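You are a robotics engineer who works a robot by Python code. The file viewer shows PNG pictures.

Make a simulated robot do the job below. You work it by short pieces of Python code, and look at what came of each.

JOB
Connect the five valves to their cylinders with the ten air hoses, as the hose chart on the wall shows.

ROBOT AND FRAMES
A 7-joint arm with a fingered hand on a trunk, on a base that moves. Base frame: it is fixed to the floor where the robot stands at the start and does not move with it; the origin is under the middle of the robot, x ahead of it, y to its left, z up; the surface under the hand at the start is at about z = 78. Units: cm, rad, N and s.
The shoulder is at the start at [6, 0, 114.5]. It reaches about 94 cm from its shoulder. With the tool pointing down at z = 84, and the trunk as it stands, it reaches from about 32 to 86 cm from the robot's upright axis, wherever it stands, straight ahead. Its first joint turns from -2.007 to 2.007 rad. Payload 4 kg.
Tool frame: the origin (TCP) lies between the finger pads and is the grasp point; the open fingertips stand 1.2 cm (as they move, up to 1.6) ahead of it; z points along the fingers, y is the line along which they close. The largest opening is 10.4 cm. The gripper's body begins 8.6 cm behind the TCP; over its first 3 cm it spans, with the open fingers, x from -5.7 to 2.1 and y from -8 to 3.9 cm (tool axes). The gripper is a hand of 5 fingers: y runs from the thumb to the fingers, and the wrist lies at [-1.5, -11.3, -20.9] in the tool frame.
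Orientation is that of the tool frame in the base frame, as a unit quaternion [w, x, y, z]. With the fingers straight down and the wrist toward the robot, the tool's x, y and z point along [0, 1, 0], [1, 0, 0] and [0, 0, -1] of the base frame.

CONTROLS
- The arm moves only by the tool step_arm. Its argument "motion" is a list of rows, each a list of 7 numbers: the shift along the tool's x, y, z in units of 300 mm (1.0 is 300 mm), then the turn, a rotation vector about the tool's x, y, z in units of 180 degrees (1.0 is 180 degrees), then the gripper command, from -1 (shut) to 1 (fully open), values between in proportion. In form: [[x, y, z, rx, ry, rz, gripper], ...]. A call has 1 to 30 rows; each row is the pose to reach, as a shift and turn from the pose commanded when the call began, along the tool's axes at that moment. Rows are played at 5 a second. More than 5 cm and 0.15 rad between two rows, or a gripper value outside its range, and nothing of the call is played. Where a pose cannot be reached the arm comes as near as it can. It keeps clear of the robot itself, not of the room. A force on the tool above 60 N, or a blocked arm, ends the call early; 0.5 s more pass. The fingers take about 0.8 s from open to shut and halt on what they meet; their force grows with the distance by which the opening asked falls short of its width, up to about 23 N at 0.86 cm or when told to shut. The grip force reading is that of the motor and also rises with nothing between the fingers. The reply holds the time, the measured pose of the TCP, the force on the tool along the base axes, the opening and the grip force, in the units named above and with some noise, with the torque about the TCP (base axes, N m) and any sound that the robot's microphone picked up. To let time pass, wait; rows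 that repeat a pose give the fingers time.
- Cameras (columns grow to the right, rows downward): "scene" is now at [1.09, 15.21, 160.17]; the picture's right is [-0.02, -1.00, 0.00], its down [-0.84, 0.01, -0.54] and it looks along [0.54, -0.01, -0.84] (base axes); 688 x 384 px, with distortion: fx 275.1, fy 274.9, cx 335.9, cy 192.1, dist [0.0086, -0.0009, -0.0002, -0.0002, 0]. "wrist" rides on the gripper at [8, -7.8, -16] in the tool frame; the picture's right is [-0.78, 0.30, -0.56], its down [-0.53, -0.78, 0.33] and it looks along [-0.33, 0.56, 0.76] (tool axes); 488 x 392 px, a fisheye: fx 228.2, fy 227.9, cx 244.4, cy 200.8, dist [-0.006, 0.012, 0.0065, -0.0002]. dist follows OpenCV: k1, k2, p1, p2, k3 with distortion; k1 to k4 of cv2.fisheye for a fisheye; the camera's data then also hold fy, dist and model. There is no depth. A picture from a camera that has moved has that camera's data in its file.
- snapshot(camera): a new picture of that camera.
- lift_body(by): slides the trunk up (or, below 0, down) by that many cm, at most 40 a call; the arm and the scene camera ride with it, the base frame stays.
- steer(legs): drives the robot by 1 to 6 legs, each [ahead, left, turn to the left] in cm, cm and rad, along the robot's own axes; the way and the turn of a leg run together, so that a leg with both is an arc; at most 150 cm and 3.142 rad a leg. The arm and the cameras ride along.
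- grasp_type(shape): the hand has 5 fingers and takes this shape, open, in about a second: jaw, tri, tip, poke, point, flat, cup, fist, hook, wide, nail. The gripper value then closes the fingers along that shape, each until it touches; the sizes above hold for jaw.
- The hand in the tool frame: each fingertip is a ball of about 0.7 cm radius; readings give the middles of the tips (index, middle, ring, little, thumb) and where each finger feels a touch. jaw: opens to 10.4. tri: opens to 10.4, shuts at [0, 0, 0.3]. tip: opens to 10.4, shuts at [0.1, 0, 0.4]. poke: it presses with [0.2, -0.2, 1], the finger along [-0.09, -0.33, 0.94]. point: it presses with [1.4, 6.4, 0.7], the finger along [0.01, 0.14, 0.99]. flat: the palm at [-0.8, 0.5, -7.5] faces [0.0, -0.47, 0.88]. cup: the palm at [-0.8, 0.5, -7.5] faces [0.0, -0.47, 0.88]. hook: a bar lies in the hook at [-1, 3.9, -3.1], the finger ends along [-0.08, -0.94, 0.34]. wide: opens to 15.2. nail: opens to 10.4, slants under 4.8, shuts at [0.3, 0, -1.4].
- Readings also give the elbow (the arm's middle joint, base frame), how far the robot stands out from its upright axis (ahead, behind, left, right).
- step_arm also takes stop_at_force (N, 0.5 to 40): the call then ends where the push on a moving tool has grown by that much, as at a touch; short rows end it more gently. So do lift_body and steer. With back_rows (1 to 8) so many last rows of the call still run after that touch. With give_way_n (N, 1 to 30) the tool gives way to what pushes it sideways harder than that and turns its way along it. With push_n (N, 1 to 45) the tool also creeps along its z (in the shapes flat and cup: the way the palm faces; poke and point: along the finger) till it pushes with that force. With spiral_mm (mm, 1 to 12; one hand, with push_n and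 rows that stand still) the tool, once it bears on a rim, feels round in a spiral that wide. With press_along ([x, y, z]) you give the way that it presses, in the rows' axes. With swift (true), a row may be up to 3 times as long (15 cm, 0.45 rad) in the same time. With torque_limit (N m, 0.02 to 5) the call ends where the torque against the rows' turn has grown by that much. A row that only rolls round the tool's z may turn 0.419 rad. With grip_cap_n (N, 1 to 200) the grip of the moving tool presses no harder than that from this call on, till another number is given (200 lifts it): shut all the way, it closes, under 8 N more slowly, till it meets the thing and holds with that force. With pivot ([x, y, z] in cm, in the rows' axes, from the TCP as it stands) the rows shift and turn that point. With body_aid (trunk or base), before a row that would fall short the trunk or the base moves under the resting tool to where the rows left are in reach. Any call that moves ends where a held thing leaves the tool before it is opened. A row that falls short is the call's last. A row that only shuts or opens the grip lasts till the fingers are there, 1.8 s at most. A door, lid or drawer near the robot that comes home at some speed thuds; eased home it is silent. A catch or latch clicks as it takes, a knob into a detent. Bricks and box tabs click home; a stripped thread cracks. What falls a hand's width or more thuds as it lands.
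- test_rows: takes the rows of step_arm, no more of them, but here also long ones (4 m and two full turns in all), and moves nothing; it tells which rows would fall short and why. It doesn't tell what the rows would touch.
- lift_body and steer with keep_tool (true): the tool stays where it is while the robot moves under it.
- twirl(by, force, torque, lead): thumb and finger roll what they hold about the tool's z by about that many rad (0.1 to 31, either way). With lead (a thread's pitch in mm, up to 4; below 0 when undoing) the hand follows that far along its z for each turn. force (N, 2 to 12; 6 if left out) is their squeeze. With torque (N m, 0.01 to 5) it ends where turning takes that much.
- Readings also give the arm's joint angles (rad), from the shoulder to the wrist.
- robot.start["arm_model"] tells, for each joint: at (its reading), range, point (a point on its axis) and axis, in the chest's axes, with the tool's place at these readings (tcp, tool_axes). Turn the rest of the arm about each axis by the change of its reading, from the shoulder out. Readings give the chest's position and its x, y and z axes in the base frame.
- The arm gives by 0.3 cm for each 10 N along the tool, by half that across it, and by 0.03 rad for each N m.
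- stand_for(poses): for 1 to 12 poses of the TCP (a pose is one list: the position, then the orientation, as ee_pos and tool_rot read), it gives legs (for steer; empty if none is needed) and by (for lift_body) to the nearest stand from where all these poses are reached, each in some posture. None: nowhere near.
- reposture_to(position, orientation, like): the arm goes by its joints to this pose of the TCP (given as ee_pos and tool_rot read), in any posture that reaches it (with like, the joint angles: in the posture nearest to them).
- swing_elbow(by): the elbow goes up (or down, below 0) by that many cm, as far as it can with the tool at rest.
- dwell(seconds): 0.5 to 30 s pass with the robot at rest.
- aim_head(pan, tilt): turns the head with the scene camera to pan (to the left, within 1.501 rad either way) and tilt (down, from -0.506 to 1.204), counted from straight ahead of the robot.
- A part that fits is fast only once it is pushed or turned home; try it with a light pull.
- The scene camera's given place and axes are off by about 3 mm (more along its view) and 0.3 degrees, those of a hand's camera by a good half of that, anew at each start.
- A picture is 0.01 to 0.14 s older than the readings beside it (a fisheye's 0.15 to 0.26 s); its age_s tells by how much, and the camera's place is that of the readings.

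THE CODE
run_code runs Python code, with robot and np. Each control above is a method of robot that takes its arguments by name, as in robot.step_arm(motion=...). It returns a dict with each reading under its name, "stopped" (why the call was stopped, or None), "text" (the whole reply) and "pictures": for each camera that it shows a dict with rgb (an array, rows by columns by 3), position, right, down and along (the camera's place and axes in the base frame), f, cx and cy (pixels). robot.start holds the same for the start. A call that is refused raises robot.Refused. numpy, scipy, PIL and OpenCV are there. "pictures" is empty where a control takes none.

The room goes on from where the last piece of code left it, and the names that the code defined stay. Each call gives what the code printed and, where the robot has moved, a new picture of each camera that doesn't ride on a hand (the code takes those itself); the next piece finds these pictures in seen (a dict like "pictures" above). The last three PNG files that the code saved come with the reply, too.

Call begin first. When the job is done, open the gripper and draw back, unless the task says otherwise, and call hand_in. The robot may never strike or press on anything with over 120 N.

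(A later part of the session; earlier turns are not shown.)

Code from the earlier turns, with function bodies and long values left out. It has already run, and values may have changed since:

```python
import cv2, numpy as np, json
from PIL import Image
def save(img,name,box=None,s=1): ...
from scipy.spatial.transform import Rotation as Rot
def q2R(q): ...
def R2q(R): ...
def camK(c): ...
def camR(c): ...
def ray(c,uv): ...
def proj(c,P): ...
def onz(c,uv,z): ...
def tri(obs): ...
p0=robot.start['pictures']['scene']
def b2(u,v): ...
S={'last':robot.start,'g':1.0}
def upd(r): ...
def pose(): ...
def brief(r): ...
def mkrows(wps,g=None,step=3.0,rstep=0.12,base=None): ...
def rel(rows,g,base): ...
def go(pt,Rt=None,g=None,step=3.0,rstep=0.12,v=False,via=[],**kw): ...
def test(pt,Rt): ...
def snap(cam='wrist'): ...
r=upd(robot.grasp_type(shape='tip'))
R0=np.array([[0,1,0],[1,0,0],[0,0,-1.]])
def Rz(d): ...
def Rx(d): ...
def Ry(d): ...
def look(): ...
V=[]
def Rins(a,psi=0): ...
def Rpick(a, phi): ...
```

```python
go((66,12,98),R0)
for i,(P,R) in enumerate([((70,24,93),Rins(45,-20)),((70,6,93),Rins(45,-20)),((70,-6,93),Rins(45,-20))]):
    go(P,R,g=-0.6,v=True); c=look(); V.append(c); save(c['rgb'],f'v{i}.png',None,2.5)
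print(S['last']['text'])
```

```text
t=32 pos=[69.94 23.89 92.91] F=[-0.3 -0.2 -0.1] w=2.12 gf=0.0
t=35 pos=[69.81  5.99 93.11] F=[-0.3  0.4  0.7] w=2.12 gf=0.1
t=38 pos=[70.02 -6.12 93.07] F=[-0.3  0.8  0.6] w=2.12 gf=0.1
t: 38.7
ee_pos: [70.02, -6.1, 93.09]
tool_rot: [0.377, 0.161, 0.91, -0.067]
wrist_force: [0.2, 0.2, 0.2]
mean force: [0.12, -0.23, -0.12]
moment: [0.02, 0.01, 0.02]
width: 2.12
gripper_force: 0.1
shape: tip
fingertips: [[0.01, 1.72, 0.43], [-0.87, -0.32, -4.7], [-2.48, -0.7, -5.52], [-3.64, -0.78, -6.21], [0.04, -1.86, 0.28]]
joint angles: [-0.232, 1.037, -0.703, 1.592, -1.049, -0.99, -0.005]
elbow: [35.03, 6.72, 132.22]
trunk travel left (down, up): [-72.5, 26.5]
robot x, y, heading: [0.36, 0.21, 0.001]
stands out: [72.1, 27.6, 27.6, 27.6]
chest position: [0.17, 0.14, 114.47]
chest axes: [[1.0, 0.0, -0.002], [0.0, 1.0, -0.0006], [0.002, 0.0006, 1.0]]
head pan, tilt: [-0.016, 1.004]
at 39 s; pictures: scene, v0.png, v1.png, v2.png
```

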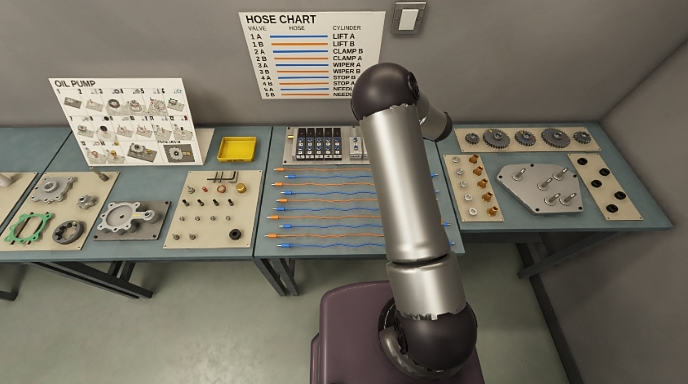

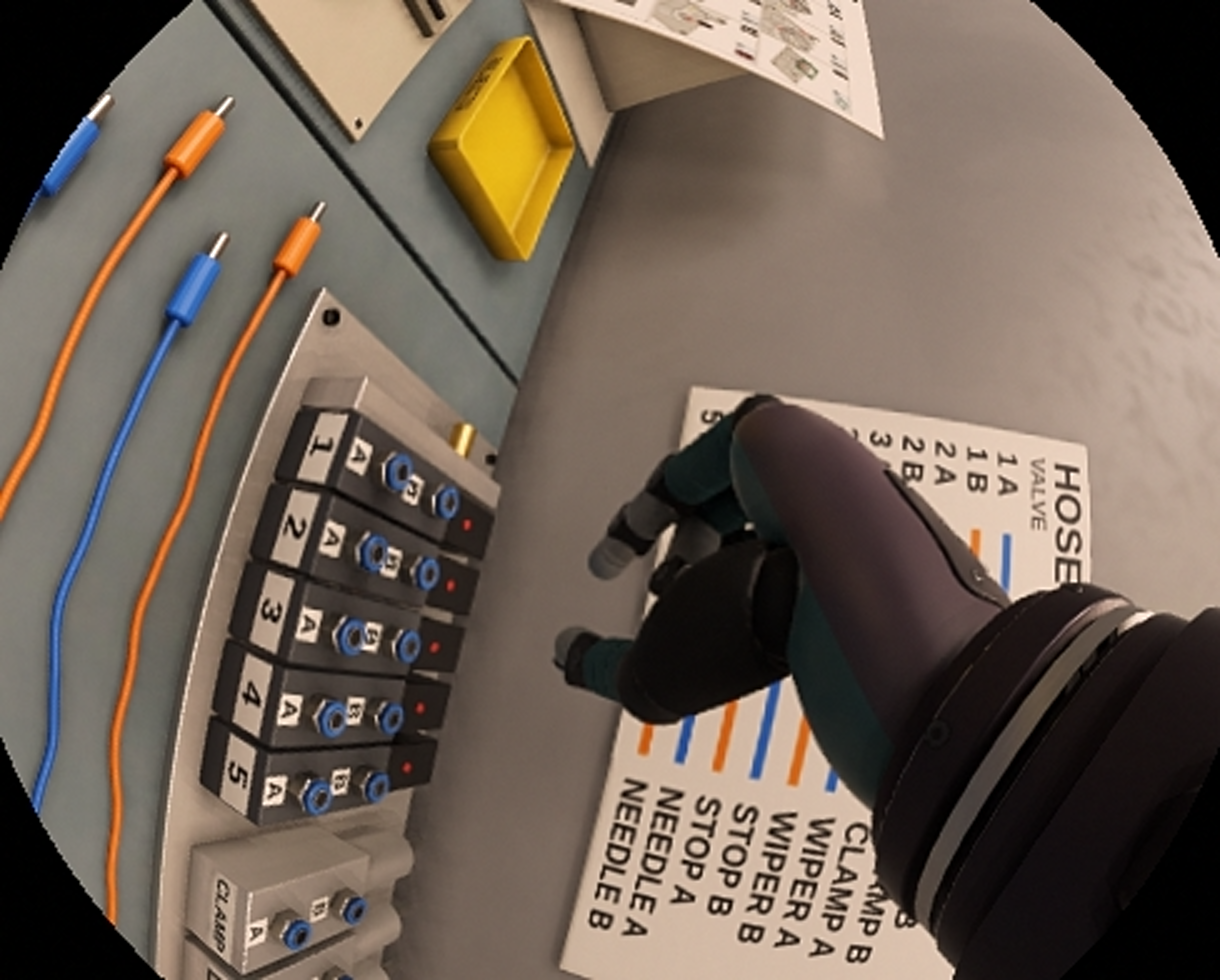

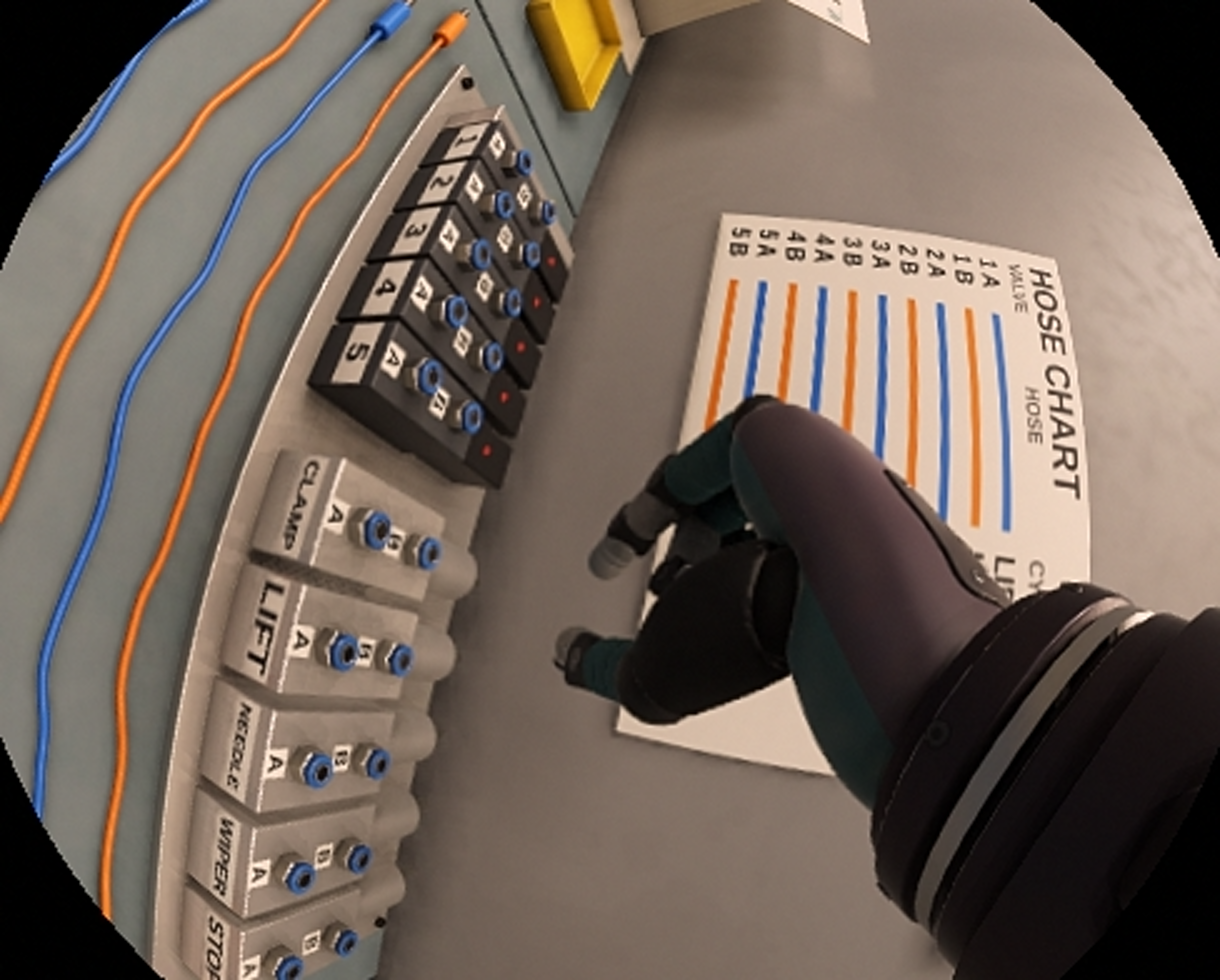

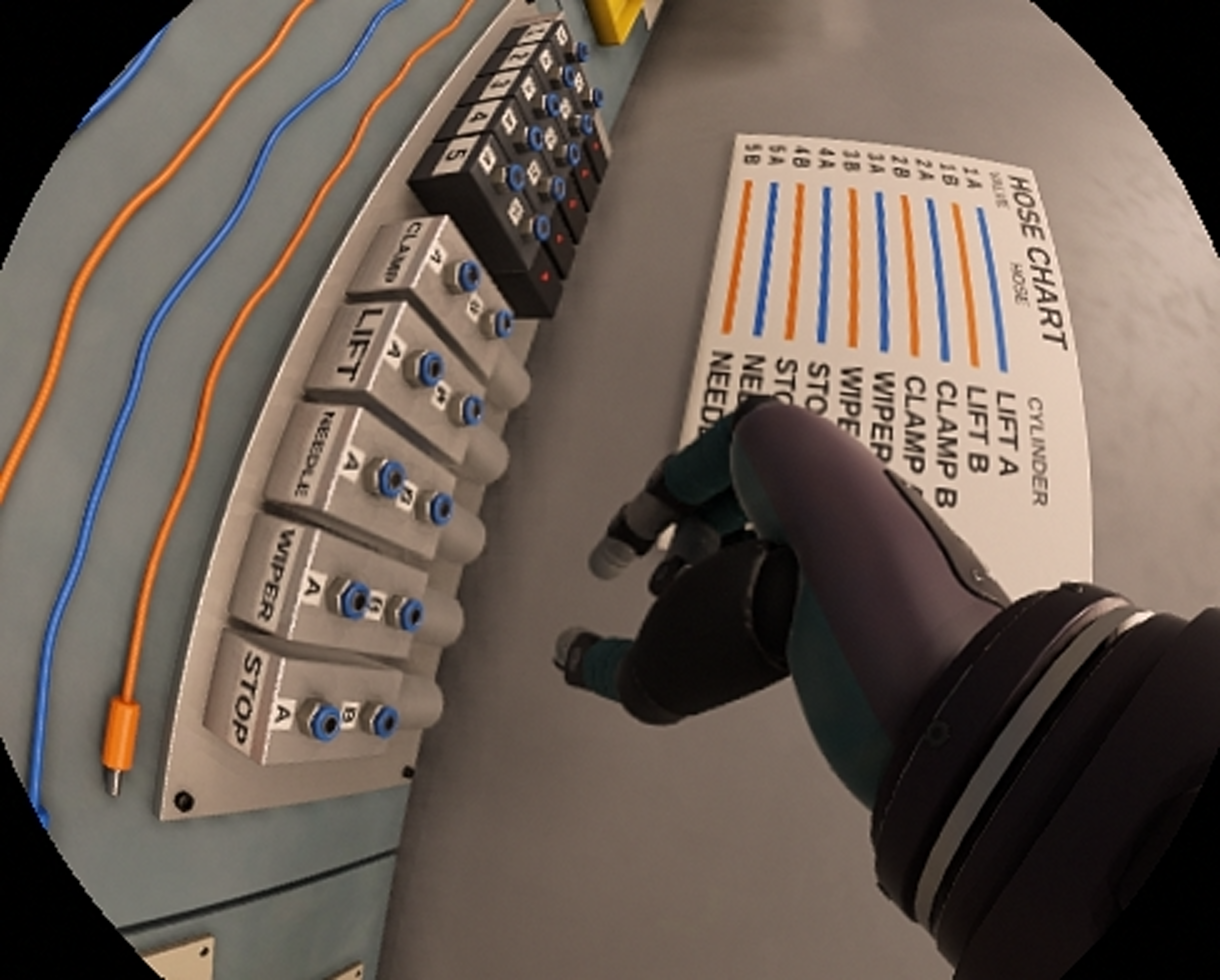

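```python
def mosaic(L,name,cols=None):
    h=max(i.shape[0] for i in L); w_=max(i.shape[1] for i in L); cols=cols or len(L); rows=(len(L)+cols-1)//cols
    M=np.zeros((h*rows,w_*cols,3),np.uint8)
    for k,i in enumerate(L): M[k//cols*h:k//cols*h+i.shape[0],k%cols*w_:k%cols*w_+i.shape[1]]=i
    Image.fromarray(M).save(name)
def crop(c,uv,r=30,s=8):
    img=c['rgb'] if isinstance(c,dict) else c
    u,v=uv; M=np.array([[s,0,s*(r-u)],[0,s,s*(r-v)]],float)
    return cv2.warpAffine(img,M,(int(2*r*s),int(2*r*s)),flags=cv2.INTER_CUBIC)
mosaic([crop(V[5],(140,265),32),crop(V[5],(50,296),32),crop(V[3],(80,90),45,5.6),crop(V[0],(185,225),32),crop(V[2],(150,205),32),crop(V[0],(180,310),32)],'a.png',3)
```

```text
at 39 s; pictures: a.png
```

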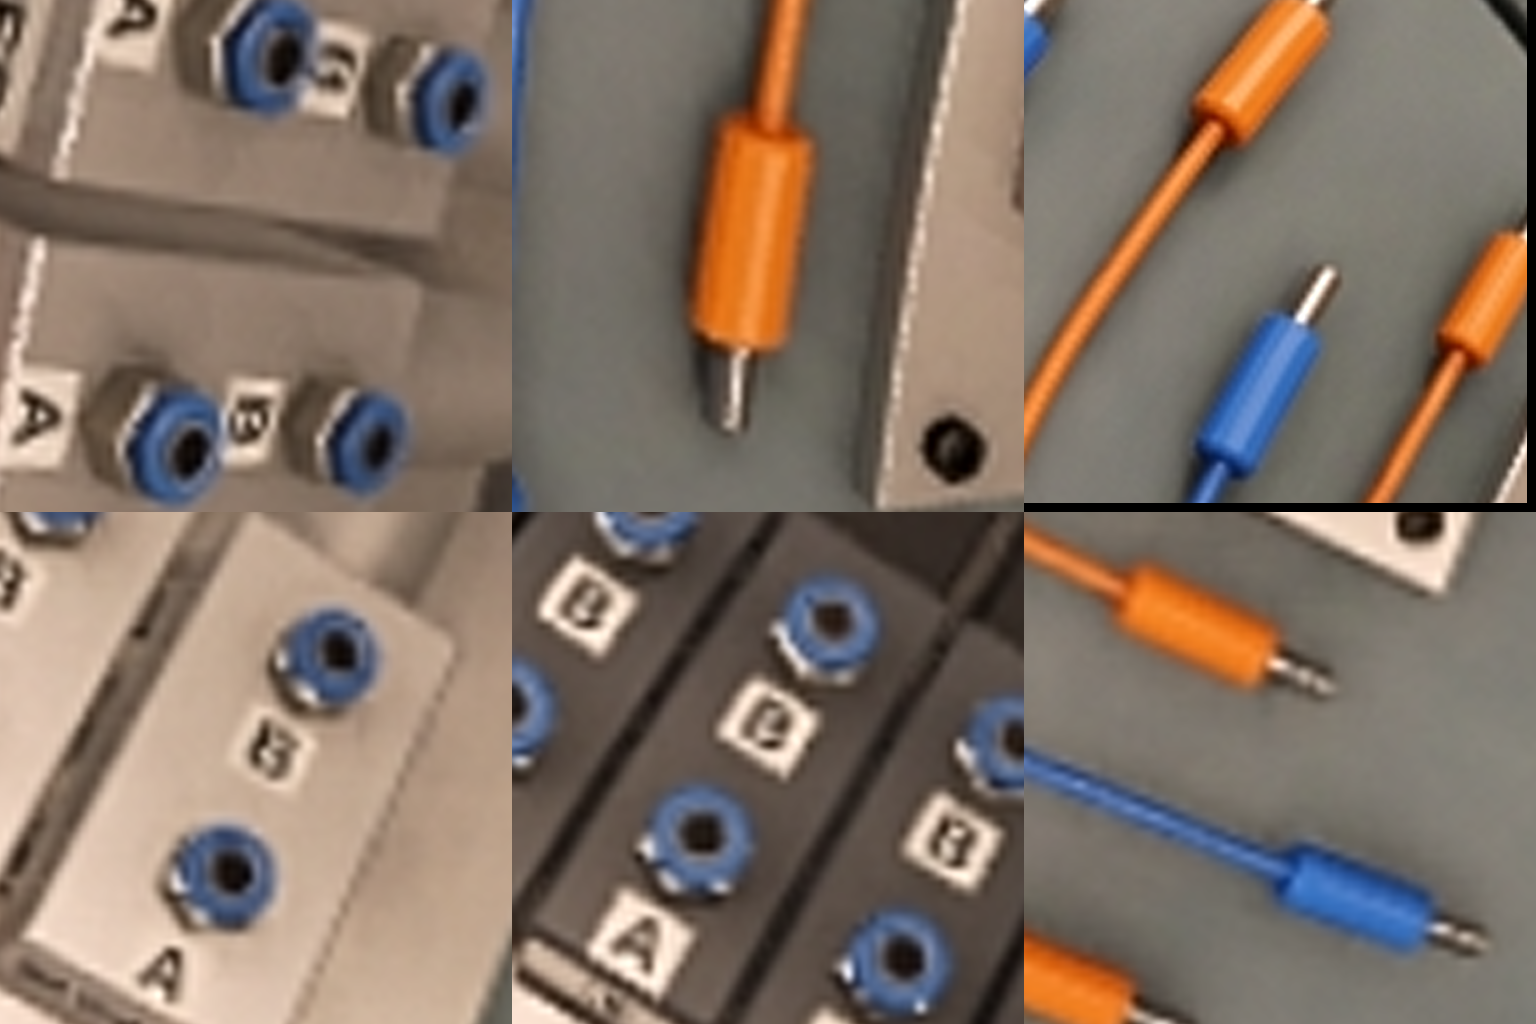

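```python
def d25(u,v): return ((u+.5)/2.5-.5,(v+.5)/2.5-.5)
names=['1','2','3','4','5','CLAMP','LIFT','NEEDLE','WIPER','STOP']
a1=tri([(V[2],d25(234,455)),(V[3],d25(402,472))]); a5=tri([(V[2],d25(479,610)),(V[3],d25(319,797))]); b1=tri([(V[2],d25(284,392)),(V[3],d25(450,503))])
c1=tri([(V[0],d25(116,368)),(V[4],d25(380,531))]); c5=tri([(V[0],d25(454,597)),(V[5],d25(329,723))]); cb=tri([(V[0],d25(486,528)),(V[5],d25(387,721))])
print(a1,a5,b1,c1,c5,cb,sep='\n')
PORT={}
for i in range(5):
    PORT[names[i]+'A']=a1[0]+(a5[0]-a1[0])*i/4; PORT[names[i]+'B']=PORT[names[i]+'A']+(b1[0]-a1[0])
    PORT[names[5+i]+'A']=c1[0]+(c5[0]-c1[0])*i/4; PORT[names[5+i]+'B']=PORT[names[5+i]+'A']+(cb[0]-c5[0])
def findhole(c,P,dbg=False):
    uv=proj(c,P)[0]
    if not(12<uv[0]<476 and 12<uv[1]<380): return None
    s=6;r=12; im=crop(c,uv,r,s).astype(float)
    blue=(im[...,2]-im[...,0])
    g=im[...,2]
    px=c['f']/np.linalg.norm(P-c['position'])*s
    gs=cv2.GaussianBlur(g,(0,0),px*0.12)
    ring=cv2.GaussianBlur(np.clip(blue,0,60),(0,0),px*0.4)
    yy,xx=np.mgrid[:im.shape[0],:im.shape[1]]
    sc=ring*3-gs; sc[np.hypot(xx-r*s,yy-r*s)>px*0.45]=-1e9
    y0,x0=np.unravel_index(sc.argmax(),sc.shape)
    if ring[y0,x0]<15: return None
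    for _ in range(4):
        m=np.hypot(xx-x0,yy-y0)<px*0.36
        lo=np.percentile(g[m],8); hi=np.percentile(g[np.hypot(xx-x0,yy-y0)<px*0.5],75)
        wt=np.clip((lo+0.55*(hi-lo)-g)/(0.3*(hi-lo)+1e-6),0,1)*m
        x0=(wt*xx).sum()/wt.sum(); y0=(wt*yy).sum()/wt.sum()
    if hi-lo<30: return None
    o=uv+np.array([x0,y0])/s-r
    return o
OB=[];L=[]
for i,c in enumerate(V):
    for k,P in PORT.items():
        o=findhole(c,P)
        if o is not None:
            OB.append((i,k,o)); im=crop(c,o,9,5); cv2.circle(im,(45,45),2,(255,255,0),-1); L.append(im)
mosaic(L,'a.png',14); print(len(OB))
for c in V:
    p,R=c['pose']; print(R.T@(c['position']-p), (R.T@camR(c)).T.ravel().round(4).tolist())
```

```text
(array([68.96, 27.08, 83.83]), [0.056819469109465455, 0.056819469109456275])
(array([69.08, 13.39, 83.72]), [0.018231833032402677, 0.01823183303241116])
(array([73.08, 27.11, 83.76]), [0.045709693632004236, 0.0457096936320252])
(array([68.96,  6.74, 83.84]), [0.10347131663520066, 0.10347131663520831])
(array([ 68.98, -13.27,  83.81]), [0.06427704356497427, 0.06427704356495599])
(array([ 73.  , -13.21,  83.74]), [0.04088411197864595, 0.040884111978654075])
79
[  7.88  -7.61 -15.97] [-0.7761, 0.2954, -0.5572, -0.5348, -0.7764, 0.3335, -0.3341, 0.5568, 0.7605]
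[  8.06  -7.91 -15.91] [-0.7764, 0.295, -0.5569, -0.5345, -0.7764, 0.3339, -0.3339, 0.5569, 0.7605]
[  7.88  -7.76 -15.99] [-0.7771, 0.2962, -0.5553, -0.5345, -0.7766, 0.3336, -0.3324, 0.556, 0.7618]
[  7.92  -7.91 -16.  ] [-0.7757, 0.2975, -0.5566, -0.5356, -0.7769, 0.3311, -0.334, 0.5549, 0.7619]
[  7.85  -7.81 -15.94] [-0.7754, 0.2959, -0.5579, -0.5358, -0.7758, 0.3332, -0.3342, 0.5573, 0.7601]
[  8.01  -7.75 -15.99] [-0.7754, 0.2976, -0.557, -0.5361, -0.7763, 0.3316, -0.3337, 0.5558, 0.7614]
at 39 s; pictures: a.png
```

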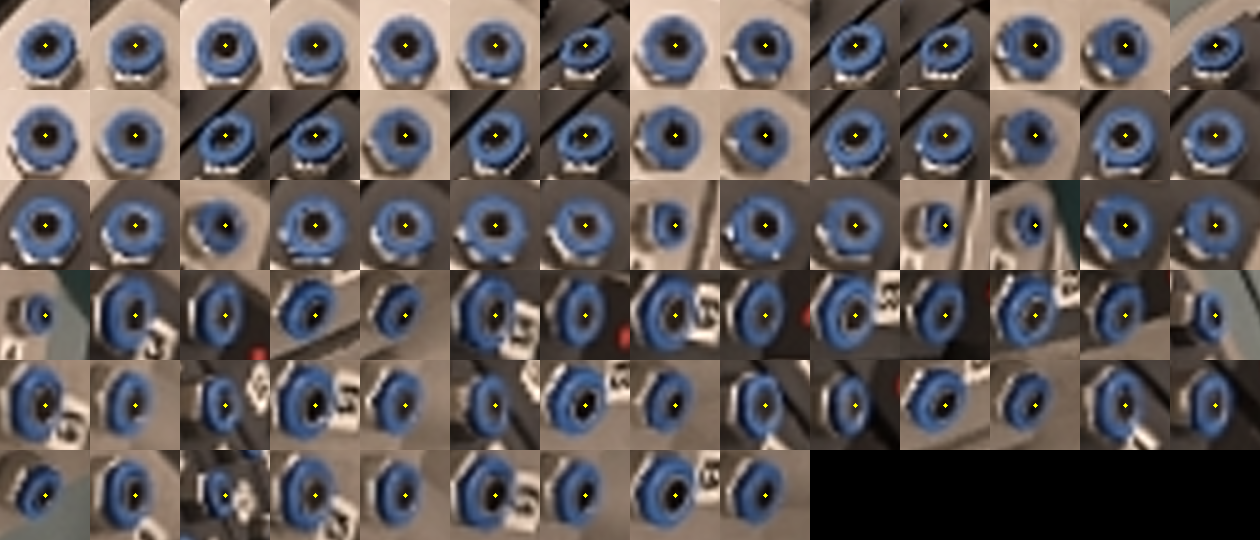

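```python
from scipy.optimize import least_squares
keys=list(PORT)
def portmodel(x):
    D={}
    e=np.array([np.cos(x[0]),np.sin(x[0]),0]); f=np.array([-e[1],e[0],0])
    for i in range(5):
        D[names[i]+'A']=x[1:4]-f*x[4]*i; D[names[i]+'B']=D[names[i]+'A']+e*x[5]
        D[names[5+i]+'A']=x[1:4]-f*(x[6]+x[7]*i)+e*x[8]+np.array([0,0,x[9]]); D[names[5+i]+'B']=D[names[5+i]+'A']+e*x[5]
    return D
def corr(c,m):
    d=dict(c); R=camR(c); R2=R@Rot.from_rotvec(m[3:6]).as_matrix()
    d['position']=c['position']+R@m[:3]; d['right'],d['down'],d['along']=R2.T; return d
def res(x,V=V):
    D=portmodel(x); m=x[10:16]; C=[corr(c,m) for c in V]; out=[]
    for i,k,o in OB: out+=list(proj(C[i],D[k])[0]-o)
    return np.r_[out,m[:3]/0.2*0.3,m[3:]/0.003*0.3]
x0=np.r_[0,69,27.1,83.8,3.4,4,20.4,5,0,0,np.zeros(6)]
s=least_squares(res,x0,loss='soft_l1',f_scale=0.4); print(s.x.round(4).tolist()); rr=res(s.x)[:-6].reshape(-1,2); print(rr.std(0))
for i in range(len(V)): print(i,np.mean([rr[j] for j,o in enumerate(OB) if o[0]==i],0),np.std([rr[j] for j,o in enumerate(OB) if o[0]==i],0))
for i in range(8):
    r=upd(robot.dwell(seconds=1.0)); c=snap(); print(r['ee_pos'],r['tool_rot'],c['position'],c['along'].round(4).tolist(),findhole(c,PORT['WIPERA']),r['joint angles'])
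```

```text
[0.0, 68.759, 26.9222, 84.0486, 3.3735, 3.9675, 20.2749, 4.9896, 0.0352, -0.0267, -0.1721, 0.0697, -0.0029, -0.0047, 0.0041, 0.0027]
[0.49 0.31]
0 [-0.55 -0.03] [0.24 0.1 ]
1 [ 0.64 -0.29] [0.24 0.11]
2 [-0.    0.48] [0.23 0.2 ]
3 [ 0.35 -0.14] [0.1 0.1]
4 [-0.52 -0.05] [0.14 0.15]
5 [0.18 0.28] [0.19 0.24]
[70.02, -6.1, 93.09] [0.377, 0.161, 0.91, -0.067] [51.42 -7.55 98.74] [0.9181, 0.2559, -0.3026] [143.49 240.4 ] [-0.232, 1.037, -0.703, 1.592, -1.049, -0.99, -0.005]
[70.02, -6.1, 93.09] [0.377, 0.161, 0.91, -0.067] [51.42 -7.55 98.74] [0.9181, 0.256, -0.3026] [143.52 240.41] [-0.232, 1.037, -0.703, 1.592, -1.049, -0.99, -0.005]
[70.02, -6.1, 93.09] [0.377, 0.161, 0.91, -0.067] [51.42 -7.55 98.74] [0.9181, 0.2559, -0.3026] [143.48 240.41] [-0.232, 1.037, -0.703, 1.592, -1.049, -0.99, -0.005]
[70.02, -6.1, 93.09] [0.377, 0.161, 0.91, -0.067] [51.42 -7.55 98.74] [0.9181, 0.256, -0.3026] [143.51 240.43] [-0.232, 1.037, -0.703, 1.592, -1.049, -0.99, -0.005]
[70.02, -6.1, 93.09] [0.377, 0.161, 0.91, -0.067] [51.42 -7.55 98.74] [0.9181, 0.256, -0.3026] None [-0.232, 1.037, -0.703, 1.592, -1.049, -0.99, -0.005]
[70.02, -6.1, 93.09] [0.377, 0.161, 0.91, -0.067] [51.42 -7.55 98.74] [0.9181, 0.2559, -0.3026] [143.51 240.38] [-0.232, 1.037, -0.703, 1.592, -1.049, -0.99, -0.005]
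[70.02, -6.1, 93.09] [0.377, 0.161, 0.91, -0.067] [51.42 -7.55 98.74] [0.9181, 0.2559, -0.3026] [143.49 240.35] [-0.232, 1.037, -0.703, 1.592, -1.049, -0.99, -0.005]
[70.02, -6.1, 93.09] [0.377, 0.161, 0.91, -0.067] [51.42 -7.55 98.74] [0.9181, 0.2559, -0.3026] [143.5  240.35] [-0.232, 1.037, -0.703, 1.592, -1.049, -0.99, -0.005]
at 47 s; pictures: scene
```

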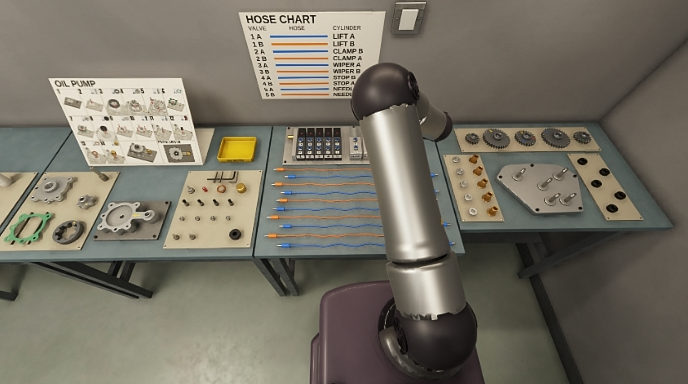

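```python
MNT=s.x[10:16].copy(); PORT=portmodel(s.x); XP=s.x.copy()
from scipy.spatial import ConvexHull
def alpha(rgb,col):
    f=rgb.astype(float); R_,G_,B_=f[...,0],f[...,1],f[...,2]
    if col=='o': v=(R_-0.5*G_-0.5*B_)/(R_+25); return np.clip((v-0.14)/(0.44-0.14),0,1)
    v=(B_-R_)/(B_+25); return np.clip((v+0.02)/(0.36),0,1)
def frame(t,up=np.array([0,0,1.])):
    t=t/np.linalg.norm(t); a=np.cross(up,t)
    if np.linalg.norm(a)<1e-3: a=np.cross([1,0,0],t)
    a/=np.linalg.norm(a); return a,np.cross(t,a)
def prism(P,t,l0,l1,r,up=np.array([0,0,1.]),n=8):
    a,b=frame(t,up); an=(np.arange(n)+.5)*2*np.pi/n; rr=r/np.cos(np.pi/n)
    ring=rr*(np.cos(an)[:,None]*a+np.sin(an)[:,None]*b)
    return np.r_[P+t*l0+ring,P+t*l1+ring]
def sdh(pts,px):
    H=ConvexHull(pts).equations; return (px@H[:,:2].T+H[:,2]).max(1)
DIM=dict(L=2.6,r=0.6,h=0.2)
def plugres(c,A,px,P,t,L,r,h,up=np.array([0,0,1.])):
    s1=sdh(proj(c,prism(P,t,-L/2,L/2,r,up)),px); s2=sdh(proj(c,prism(P,t,-L/2-1.6,-L/2,h,up)),px)
    return 1/(1+np.exp(np.clip(np.minimum(s1,s2)/0.45,-30,30)))-A[px[:,1],px[:,0]]
def roi(c,P,t,m=3.5,back=0.4):
    pts=proj(c,prism(P,t,-DIM['L']/2-back,DIM['L']/2,DIM['r']))
    lo=np.maximum(np.floor(pts.min(0)-m-1),0).astype(int); hi=np.minimum(np.ceil(pts.max(0)+m+1),np.array(c['rgb'].shape[1::-1])-1).astype(int)
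    yy,xx=np.mgrid[lo[1]:hi[1]+1,lo[0]:hi[0]+1]; px=np.c_[xx.ravel(),yy.ravel()]
    return px[sdh(pts,px)<m]
def hd(phi): return np.array([np.cos(phi),np.sin(phi),0])
def draw(c,P,t,r=32,s=7,up=np.array([0,0,1.]),extra=[]):
    uv=proj(c,P)[0]; im=crop(c,uv,r,s)
    for pts,colr in ((prism(P,t,-DIM['L']/2,DIM['L']/2,DIM['r'],up),(0,255,0)),(prism(P,t,DIM['L']/2,DIM['L']/2+DIM.get('s',1.3),DIM.get('sr',0.24),up),(255,255,0))):
        q=(proj(c,pts)-uv+r)*s; H=ConvexHull(q); cv2.polylines(im,[np.round(q[H.vertices]).astype(np.int32)],True,colr,1,cv2.LINE_AA)
    for E in extra:
        q=(proj(c,E)[0]-uv+r)*s; cv2.circle(im,(int(round(q[0])),int(round(q[1]))),3,(255,0,255),-1)
    return im
C=[corr(c,MNT) for c in V]; L=[]
for col,obs,phi in [('b',[(2,(95,607)),(3,(194,289))],np.pi/2),('o',[(2,(68,505)),(3,(298,247))],np.pi/2),('o',[(0,(427,733)),(5,(121,733)),(1,(601,810))],-np.pi/2)]:
    P0=tri([(C[i],d25(*u)) for i,u in obs])[0]
    x=np.r_[P0,phi,2.6,0.6,0.2]
    for it in range(2):
        D=[(C[i],alpha(C[i]['rgb'],col),roi(C[i],x[:3],hd(x[3]))) for i,_ in obs]
        x=least_squares(lambda x:np.concatenate([plugres(c,A,px,x[:3],hd(x[3]),*x[4:]) for c,A,px in D]),x,diff_step=1e-4).x
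    print(x.round(3).tolist())
    for i,_ in obs[:2]: L.append(draw(C[i],x[:3],hd(x[3])))
mosaic(L,'a.png',3)
```

```text
[59.785, 30.058, 78.361, 1.571, 2.516, 0.62, 0.292]
[63.089, 34.457, 78.352, 1.57, 2.497, 0.647, 0.323]
[62.958, -16.088, 78.304, -1.571, 2.649, 0.658, 0.306]
at 47 s; pictures: a.png
```

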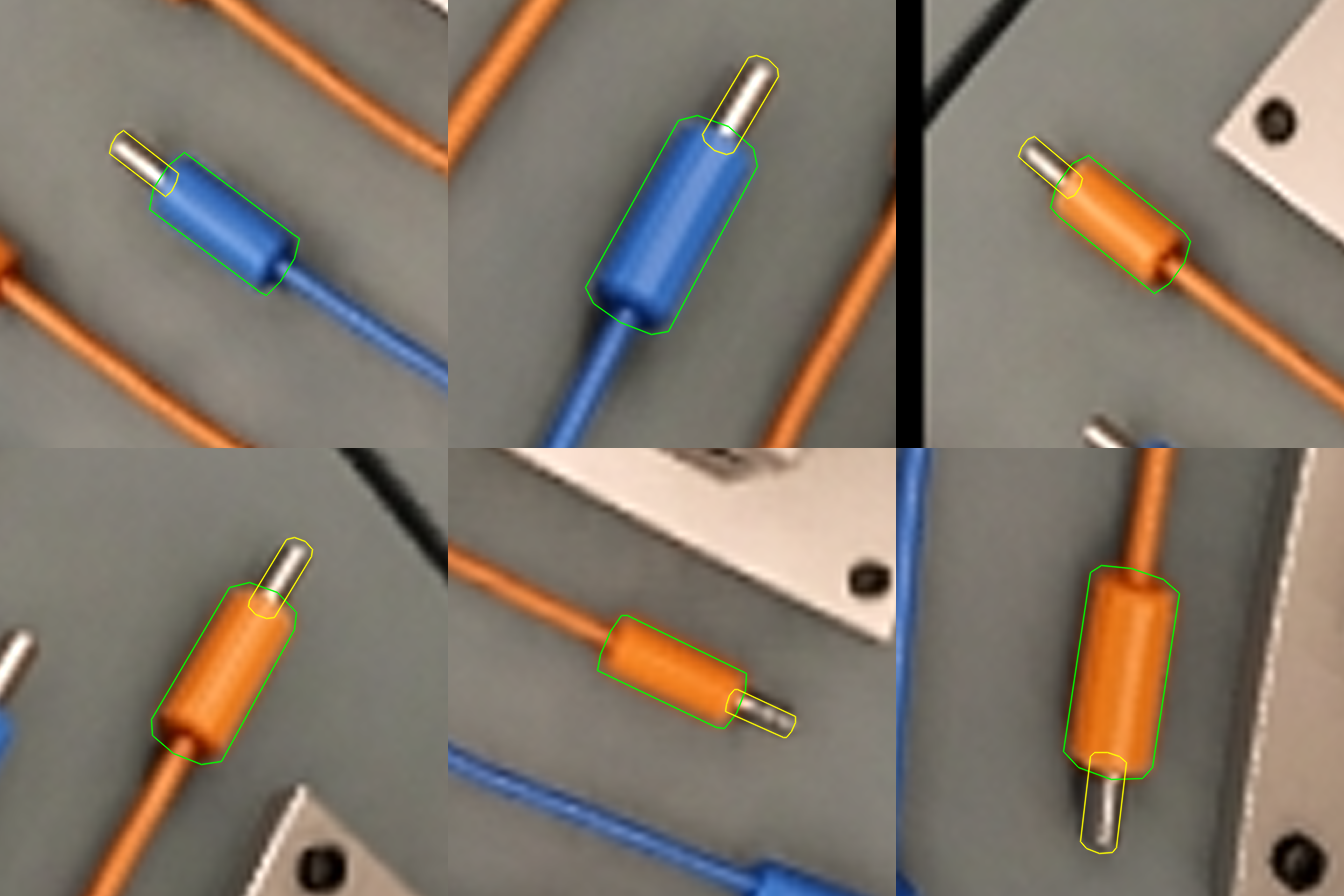

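```python
DIM.update(L=2.5,r=0.62,h=0.29,s=1.3)
SAMP=[(c['pose'][1].T@(c['position']-c['pose'][0]),c['pose'][1].T@camR(c)) for c in V]
def nominal():
    return np.mean([a for a,b in SAMP],0),Rot.from_matrix([b for a,b in SAMP]).mean().as_matrix()
S['cmd']=pose()
def go(pt,Rt=None,g=None,step=3.0,rstep=0.12,v=False,via=[],hold=0,**kw):
    if g is None: g=S['g']
    S['g']=g
    rows=mkrows(list(via)+[(pt,Rt)],g,step,rstep,base=S['cmd']); rows+= [rows[-1]]*hold
    while rows:
        ch,rows=rows[:30],rows[30:]
        r=upd(robot.step_arm(motion=rel(ch,g,S['cmd']),**kw))
        S['cmd']=ch[-1]; p,R=pose()
        off=np.linalg.norm(p-ch[-1][0]); ang=np.linalg.norm(Rot.from_matrix(R.T@ch[-1][1]).as_rotvec())
        if r['stopped'] or 'push_n' in kw: S['cmd']=(p,R)
        elif off>0.8 or ang>0.04:
            print('OFF',round(off,2),round(ang,3),r['text'][:400]); S['cmd']=(p,R); r['stopped']='off'
        if r['stopped']:
            print(brief(r)); return r
    if v: print(brief(r))
    return r
def look(sync=True,wait=0.5):
    r=upd(robot.dwell(seconds=wait)); c=snap(); p,R=pose()
    SAMP.append((R.T@(c['position']-p),R.T@camR(c)))
    pn,Rn=nominal(); Rt=camR(c)@Rn.T; pt=c['position']-Rt@pn
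    c=corr(c,MNT); c['pose']=(pt,Rt); c['r']=r
    if sync: S['cmd']=((S['cmd'][0]*0.3+pt*0.7),Rot.from_matrix([S['cmd'][1],Rt]).mean().as_matrix())
    return c
ZA=78.35
def fit_table(c,col,P0,phi,z=None,iters=3):
    z=ZA if z is None else z
    A=alpha(c['rgb'],col); x=np.array([P0[0],P0[1],phi],float)
    # coarse search
    best=None
    for dx in np.arange(-0.9,0.91,0.3):
      for dy in np.arange(-0.9,0.91,0.3):
        P=np.array([x[0]+dx,x[1]+dy,z]); px=roi(c,P,hd(phi))
        if len(px)<20: continue
        e=np.mean(plugres(c,A,px,P,hd(phi),DIM['L'],DIM['r'],DIM['h'])**2)
        if best is None or e<best[0]: best=(e,P)
    x[:2]=best[1][:2]
    for it in range(iters):
        px=roi(c,np.r_[x[:2],z],hd(x[2]))
        so=least_squares(lambda d:plugres(c,A,px,np.r_[x[:2]+d[:2]-1,z],hd(x[2]+d[2]-1),DIM['L'],DIM['r'],DIM['h']),np.ones(3),diff_step=1e-3,loss='soft_l1',f_scale=0.3); x=x+so.x-1
    return np.r_[x[:2],z],x[2],float(np.sqrt(np.mean(so.fun**2)))
G=np.array([0.05,0,0.33]); AA=50
def gw(w_): return w_/5.2-1
print(onz(p0,b2(170,444),78.4))
Pp=np.array([56.5,34.0,ZA]); Rp=Rpick(AA,90)
go((62,15,100),Rins(45,-20))
go(Pp+[0,0,5]-Rp@G,Rp,g=gw(2.4),via=[((57,30,98),Rp)],v=True)
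c=look(); save(c['rgb'],'a.png',None,2)
Pp,ph,e=fit_table(c,'o',Pp,np.pi/2); print(Pp,np.degrees(ph),e); Image.fromarray(draw(c,Pp,hd(ph))).save('b.png')
print(S['cmd'][0],c['pose'][0],pose()[0])
```

```text
[[57.07 35.14 78.4 ]]
t=54 pos=[56.59 33.72 83.47] F=[-0.2  0.2 -0.1] w=2.4 gf=0.1
[50.94 24.33 78.35] 54.95113910389706 7.396131852860323e-07
[56.49 33.71 83.54] [56.48 33.69 83.53] [56.59 33.73 83.44]
at 54 s; pictures: scene, a.png, b.png
```

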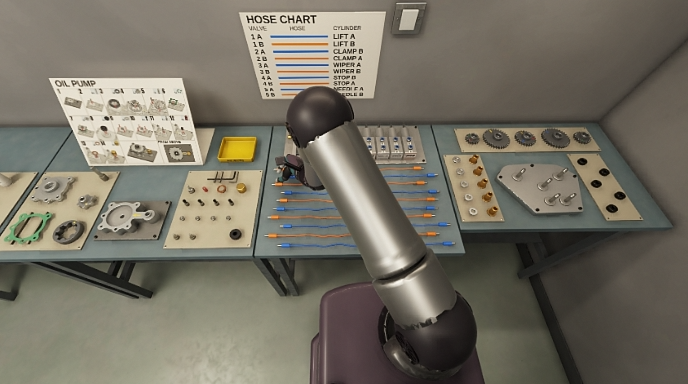

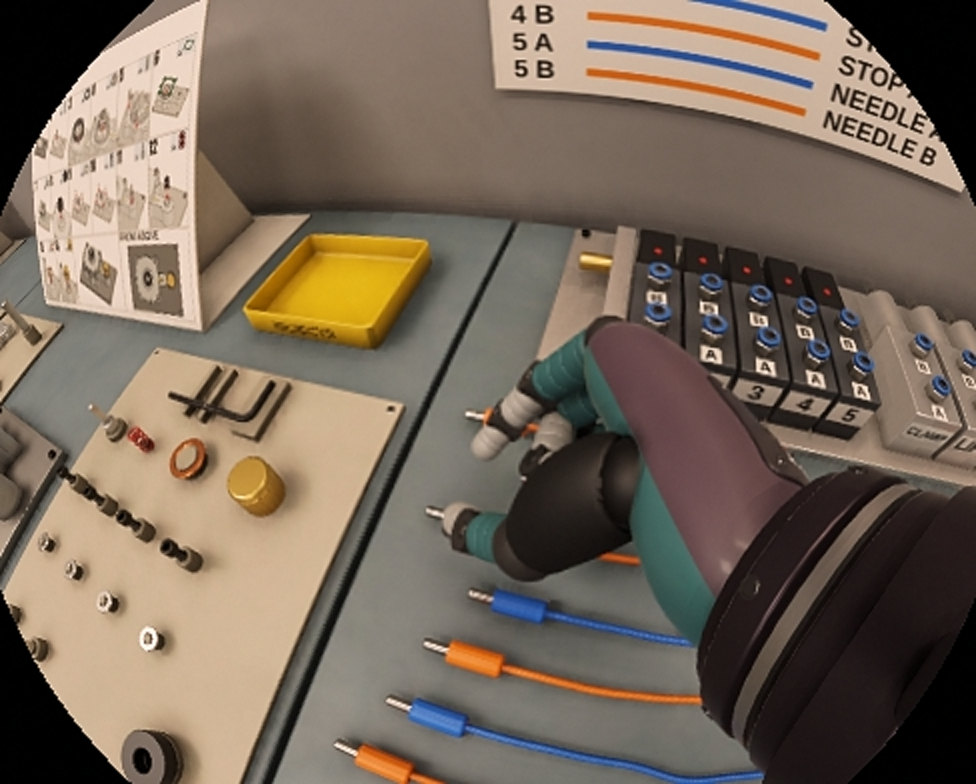

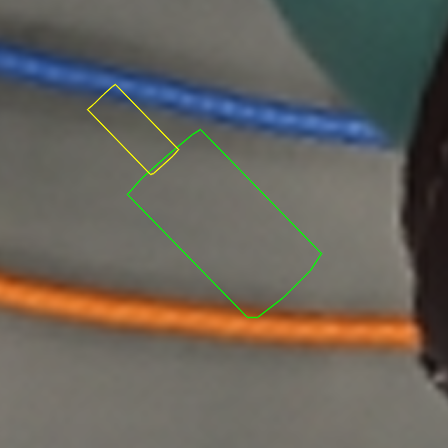

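```python
def fit_table(c,col,P0,phi,z=None,iters=2,rng=0.9):
    z=ZA if z is None else z
    A=alpha(c['rgb'],col); x=np.array([P0[0],P0[1],phi],float)
    best=None
    for dx in np.arange(-rng,rng+.01,0.3):
      for dy in np.arange(-rng,rng+.01,0.3):
        P=np.array([x[0]+dx,x[1]+dy,z]); px=roi(c,P,hd(phi))
        if len(px)<20: continue
        e=np.mean(plugres(c,A,px,P,hd(phi),DIM['L'],DIM['r'],DIM['h'])**2)
        if best is None or e<best[0]: best=(e,P)
    x[:2]=best[1][:2]
    for it in range(iters):
        px=roi(c,np.r_[x[:2],z],hd(x[2]))
        so=least_squares(lambda d:plugres(c,A,px,np.r_[x[:2]+d[:2]-1,z],hd(x[2]+d[2]-1),DIM['L'],DIM['r'],DIM['h']),np.ones(3),diff_step=1e-3,bounds=(0.65,1.35),loss='soft_l1',f_scale=0.3); x=x+so.x-1
    return np.r_[x[:2],z],x[2],float(np.sqrt(np.mean(so.fun**2)))
Pp=np.array([56.5,34.6,ZA])
go(Pp+[0,-4,3.5]-Rp@G,Rp,v=True)
c=look(); save(c['rgb'],'a.png',None,2)
Pp,ph,e=fit_table(c,'o',Pp,np.pi/2); print(Pp,np.degrees(ph),e); Image.fromarray(draw(c,Pp,hd(ph))).save('b.png')
print(fit_table(C[3],'o',Pp,np.pi/2))
```

```text
t=55 pos=[56.57 30.48 82.13] F=[ 0.  -0.2  1.1] w=2.4 gf=0.0
[56.46 34.79 78.35] 89.61000162939735 0.08726494915207948
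(array([56.52, 34.45, 78.35]), np.float64(1.5705015994866955), 0.09035267290351434)
at 55 s; pictures: scene, a.png, b.png
```

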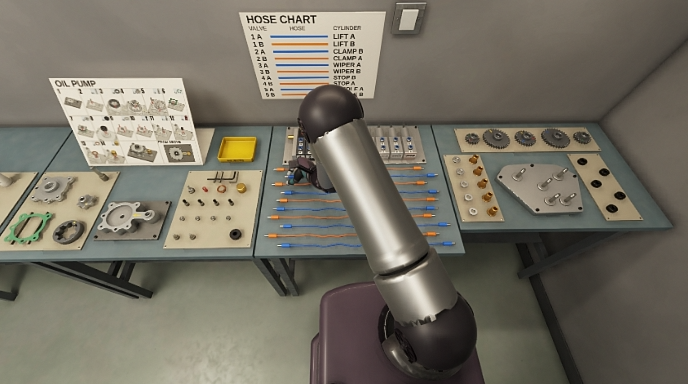

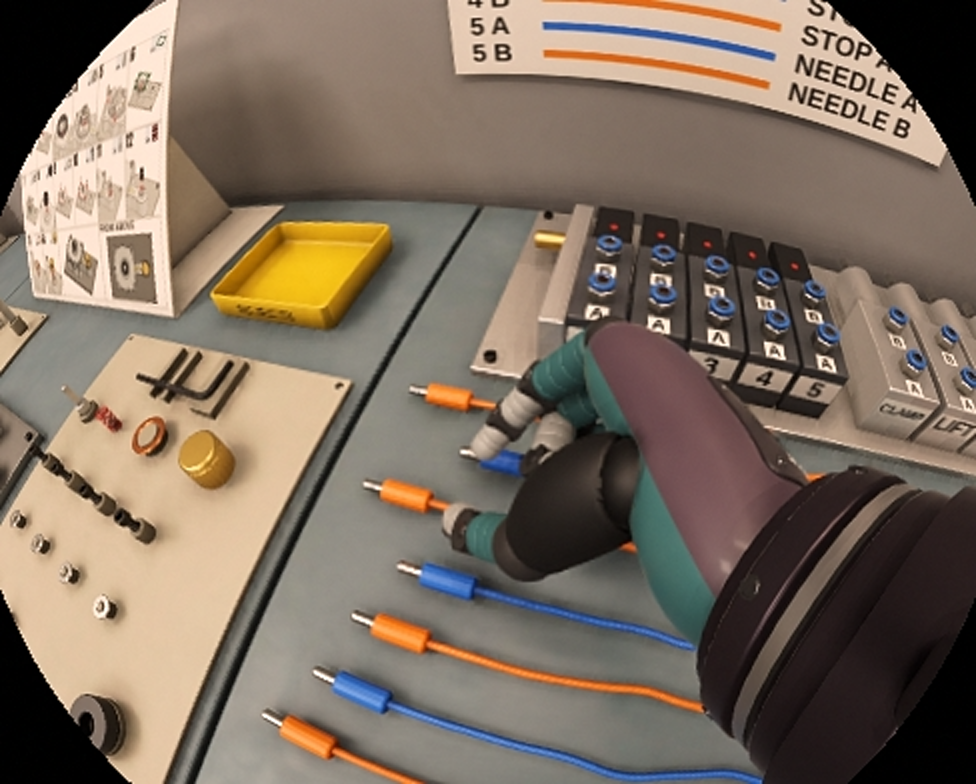

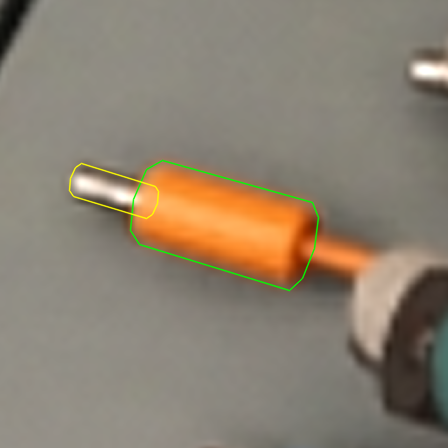

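```python
def raw(c):
    return c['raw']
_look=look
def look(sync=True,wait=0.5):
    r=upd(robot.dwell(seconds=wait)); c0=snap(); p,R=pose()
    SAMP.append((R.T@(c0['position']-p),R.T@camR(c0)))
    pn,Rn=nominal(); Rt=camR(c0)@Rn.T; pt=c0['position']-Rt@pn
    c=corr(c0,MNT); c['pose']=(pt,Rt); c['r']=r; c['raw']=c0
    if sync: S['cmd']=((S['cmd'][0]*0.3+pt*0.7),Rot.from_matrix([S['cmd'][1],Rt]).mean().as_matrix())
    return c
V.append(look()['raw'])
go((57,30,92),Rp)
for P,R in [((60,14,90),Rp),((60,-6,90),Rp),((68,8,93),Rins(50,-90)),((68,-8,93),Rins(50,-90)),((68,-8,93),Rins(45,30)),((68,20,93),Rins(45,30)),((68,20,93),Rins(45,-60))]:
    go(P,R,v=True); V.append(look()['raw'])
def collect():
    global OB
    OB=[]
    for i,c in enumerate(V):
        cc=corr(c,MNT)
        for k,P in PORT.items():
            d=P-cc['position']
            if np.linalg.norm(d)>36 or -d[2]/np.linalg.norm(d)<0.33: continue
            o=findhole(cc,P)
            if o is not None and np.linalg.norm(o-proj(cc,P)[0])<4: OB.append((i,k,o))
def ba():
    global MNT,PORT,XP
    n=len(V)
    def res(x):
        D=portmodel(x); m=x[10:16]; out=[]
        for i in range(n):
            ob=[o for o in OB if o[0]==i]
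            if not ob: continue
            cc=corr(corr(V[i],m),x[16+6*i:22+6*i])
            out+=list((proj(cc,[D[o[1]] for o in ob])-np.array([o[2] for o in ob])).ravel()/0.25)
        pv=x[16:].reshape(-1,6)
        return np.r_[out,m[:3]/0.2,m[3:]/0.003,(pv[:,:3]/0.04).ravel(),(pv[:,3:]/0.001).ravel(),x[9]/0.02,x[8]/0.02]
    so=least_squares(res,np.r_[XP,np.zeros(6*n)],loss='soft_l1',f_scale=2,x_scale='jac'); x=so.x
    XP=x[:16].copy(); MNT=XP[10:16].copy(); PORT=portmodel(XP)
    print(XP.round(4).tolist()); print('rms',np.std(so.fun[:2*len(OB)])*0.25,len(OB))
    pv=x[16:].reshape(-1,6); print(np.c_[pv[:,:3],pv[:,3:]*100,[sum(o[0]==i for o in OB) for i in range(n)]])
collect(); ba(); collect(); ba()
for i in (3,6): print(fit_table(corr(V[i],MNT),'o',Pp,np.pi/2))
```

```text
t=59 pos=[59.97 14.   89.89] F=[-0.6  0.8 -0.5] w=2.4 gf=0.1
t=62 pos=[59.91 -5.81 90.09] F=[-0.5  0.  -0.2] w=2.4 gf=0.1
t=66 pos=[68.01  7.94 92.88] F=[-0.4  0.  -0.8] w=2.4 gf=0.0
t=69 pos=[67.96 -7.81 92.87] F=[0.9 0.2 0.2] w=2.4 gf=0.1
t=74 pos=[67.95 -7.93 92.93] F=[-1.5  0.1 -0.2] w=2.4 gf=0.0
t=77 pos=[67.77 20.11 93.16] F=[-0.4 -0.5  1.1] w=2.4 gf=0.0
t=81 pos=[67.98 20.   93.14] F=[ 0.8 -1.3  0.3] w=2.4 gf=0.1
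[-0.0003, 68.6329, 26.8703, 84.2653, 3.3897, 3.9862, 20.3484, 4.9957, -0.0017, 0.0138, 0.0085, 0.1486, -0.281, -0.0048, 0.0036, 0.0019]
rms 0.10601751527847784 138
[[ 0.02  0.02 -0.03 -0.01 -0.02  0.   11.  ]
 [ 0.12 -0.02  0.01  0.04  0.11 -0.   15.  ]
 [ 0.02  0.03 -0.06 -0.05  0.03 -0.03 12.  ]
 [ 0.03 -0.03  0.01  0.05  0.08  0.04 12.  ]
 [-0.05  0.    0.01 -0.06 -0.05  0.06 16.  ]
 [ 0.    0.05  0.04 -0.02  0.03 -0.06 10.  ]
 [ 0.04 -0.01  0.05  0.   -0.01 -0.04 12.  ]
 [-0.05  0.   -0.01  0.   -0.09  0.04 10.  ]
 [-0.01 -0.02  0.    0.03 -0.03  0.02  3.  ]
 [-0.08  0.01 -0.04  0.02 -0.04 -0.06  6.  ]
 [ 0.01 -0.03 -0.01  0.05  0.04 -0.02  7.  ]
 [ 0.03 -0.05  0.03  0.05  0.06  0.02  3.  ]
 [-0.11  0.02  0.   -0.13 -0.06  0.04 12.  ]
 [ 0.    0.02 -0.01 -0.03  0.    0.    9.  ]]
[-0.0003, 68.6329, 26.8664, 84.2681, 3.3909, 3.987, 20.3556, 4.9951, -0.0014, 0.0157, 0.0065, 0.1563, -0.2934, -0.0047, 0.004, 0.0019]
rms 0.10407786755591161 143
[[ 0.03  0.02 -0.03 -0.02 -0.02  0.01 11.  ]
 [ 0.12 -0.02  0.01  0.04  0.12  0.   14.  ]
 [ 0.02  0.03 -0.06 -0.05  0.03 -0.03 12.  ]
 [ 0.03 -0.04  0.    0.04  0.08  0.04 12.  ]
 [-0.05  0.01  0.02 -0.06 -0.05  0.06 17.  ]
 [-0.    0.06  0.04 -0.03  0.02 -0.06 10.  ]
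 [ 0.04 -0.02  0.05  0.   -0.02 -0.04 12.  ]
 [-0.05 -0.   -0.01  0.01 -0.09  0.04 10.  ]
 [-0.01 -0.02  0.    0.04 -0.03  0.02  3.  ]
 [-0.07  0.02 -0.05  0.02 -0.03 -0.06  8.  ]
 [ 0.02 -0.02 -0.02  0.05  0.06 -0.03 10.  ]
 [ 0.03 -0.05  0.03  0.05  0.05  0.02  3.  ]
 [-0.11  0.01 -0.   -0.12 -0.07  0.04 12.  ]
 [ 0.    0.02 -0.01 -0.04  0.    0.    9.  ]]
(array([56.39, 34.48, 78.35]), np.float64(1.5717506627890012), 0.09697250912717835)
(array([56.34, 34.6 , 78.35]), np.float64(1.5652922554370372), 0.09344579716199905)
at 82 s; pictures: scene
```

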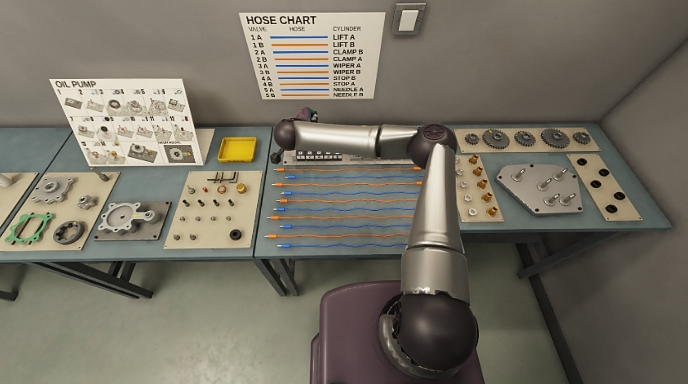

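```python
ZA=78.58
for i in (3,6): print(fit_table(corr(V[i],MNT),'o',Pp,np.pi/2))
Pp=np.array([56.4,34.5,ZA])
go((60,26,96),Rins(45,-60))
go(Pp+[0,-4,3.5]-Rp@G,Rp,via=[((57,30,94),Rp)],v=True)
c=look(); Pp,ph,e=fit_table(c,'o',Pp,np.pi/2); print(Pp,np.degrees(ph),e)
Rp=Rpick(AA,np.degrees(ph))
go(Pp+[0,0,1.6]-Rp@G,Rp,via=[(Pp+[0,0,3]-Rp@G,Rp)],v=True)
c1=look()
r=go(Pp+[0,0,-0.3]-Rp@G,Rp,step=0.15,stop_at_force=2.0,v=True)
c2=look(); print(c2['r']['text']); print(c2['pose'][0]+c2['pose'][1]@G)
mosaic([crop(c1,(235,240),50,6),crop(c2,(235,240),50,6)],'a.png')
```

```text
(array([56.33, 34.34, 78.58]), np.float64(1.5709629951901838), 0.09089829504122804)
(array([56.25, 34.5 , 78.58]), np.float64(1.565193295290169), 0.08488997315270083)
t=90 pos=[56.39 30.16 82.2 ] F=[ 0.  -0.5 -0.7] w=2.4 gf=0.1
[56.24 34.54 78.58] 89.61821824097466 0.08688467185851126
t=92 pos=[56.15 34.37 80.21] F=[-0.6  0.4  0.3] w=2.4 gf=0.1
t=95 pos=[56.12 34.16 79.21] F=[0.3 0.3 1.2] w=2.48 gf=0.1 STOP:stopped in row 11: the force on the tool changed by as much as was asked; the commanded pose now lies on the row's line, as far along as the tool got
t: 95.6
ee_pos: [56.12, 34.16, 79.23]
tool_rot: [-0.243, 0.666, 0.662, 0.243]
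wrist_force: [0.5, 0.0, 1.4]
mean force: [0.22, 0.05, 1.53]
moment: [0.04, 0.05, -0.02]
width: 2.53
gripper_force: 0.0
shape: tip
fingertips: [[0.15, 1.88, 0.41], [-0.87, -0.32, -4.7], [-2.48, -0.7, -5.52], [-3.64, -0.78, -6.21], [-0.01, -2.01, 0.3]]
touch: [-, -, -, -, [-0.53, -2.12, 1.1]]
joint angles: [-0.672, 1.225, -0.253, 1.634, -0.38, -0.686, 1.375]
elbow: [31.83, 20.41, 126.99]
trunk travel left (down, up): [-73.0, 26.0]
robot x, y, heading: [0.36, 0.21, 0.001]
stands out: [60.7, 27.6, 35.7, 27.6]
chest position: [0.28, 0.19, 114.97]
chest axes: [[1.0, 0.0, -0.0016], [0.0, 1.0, -0.0017], [0.0016, 0.0017, 1.0]]
head pan, tilt: [-0.016, 1.004]
[56.23 34.36 78.98]
at 96 s; pictures: scene, a.png
```

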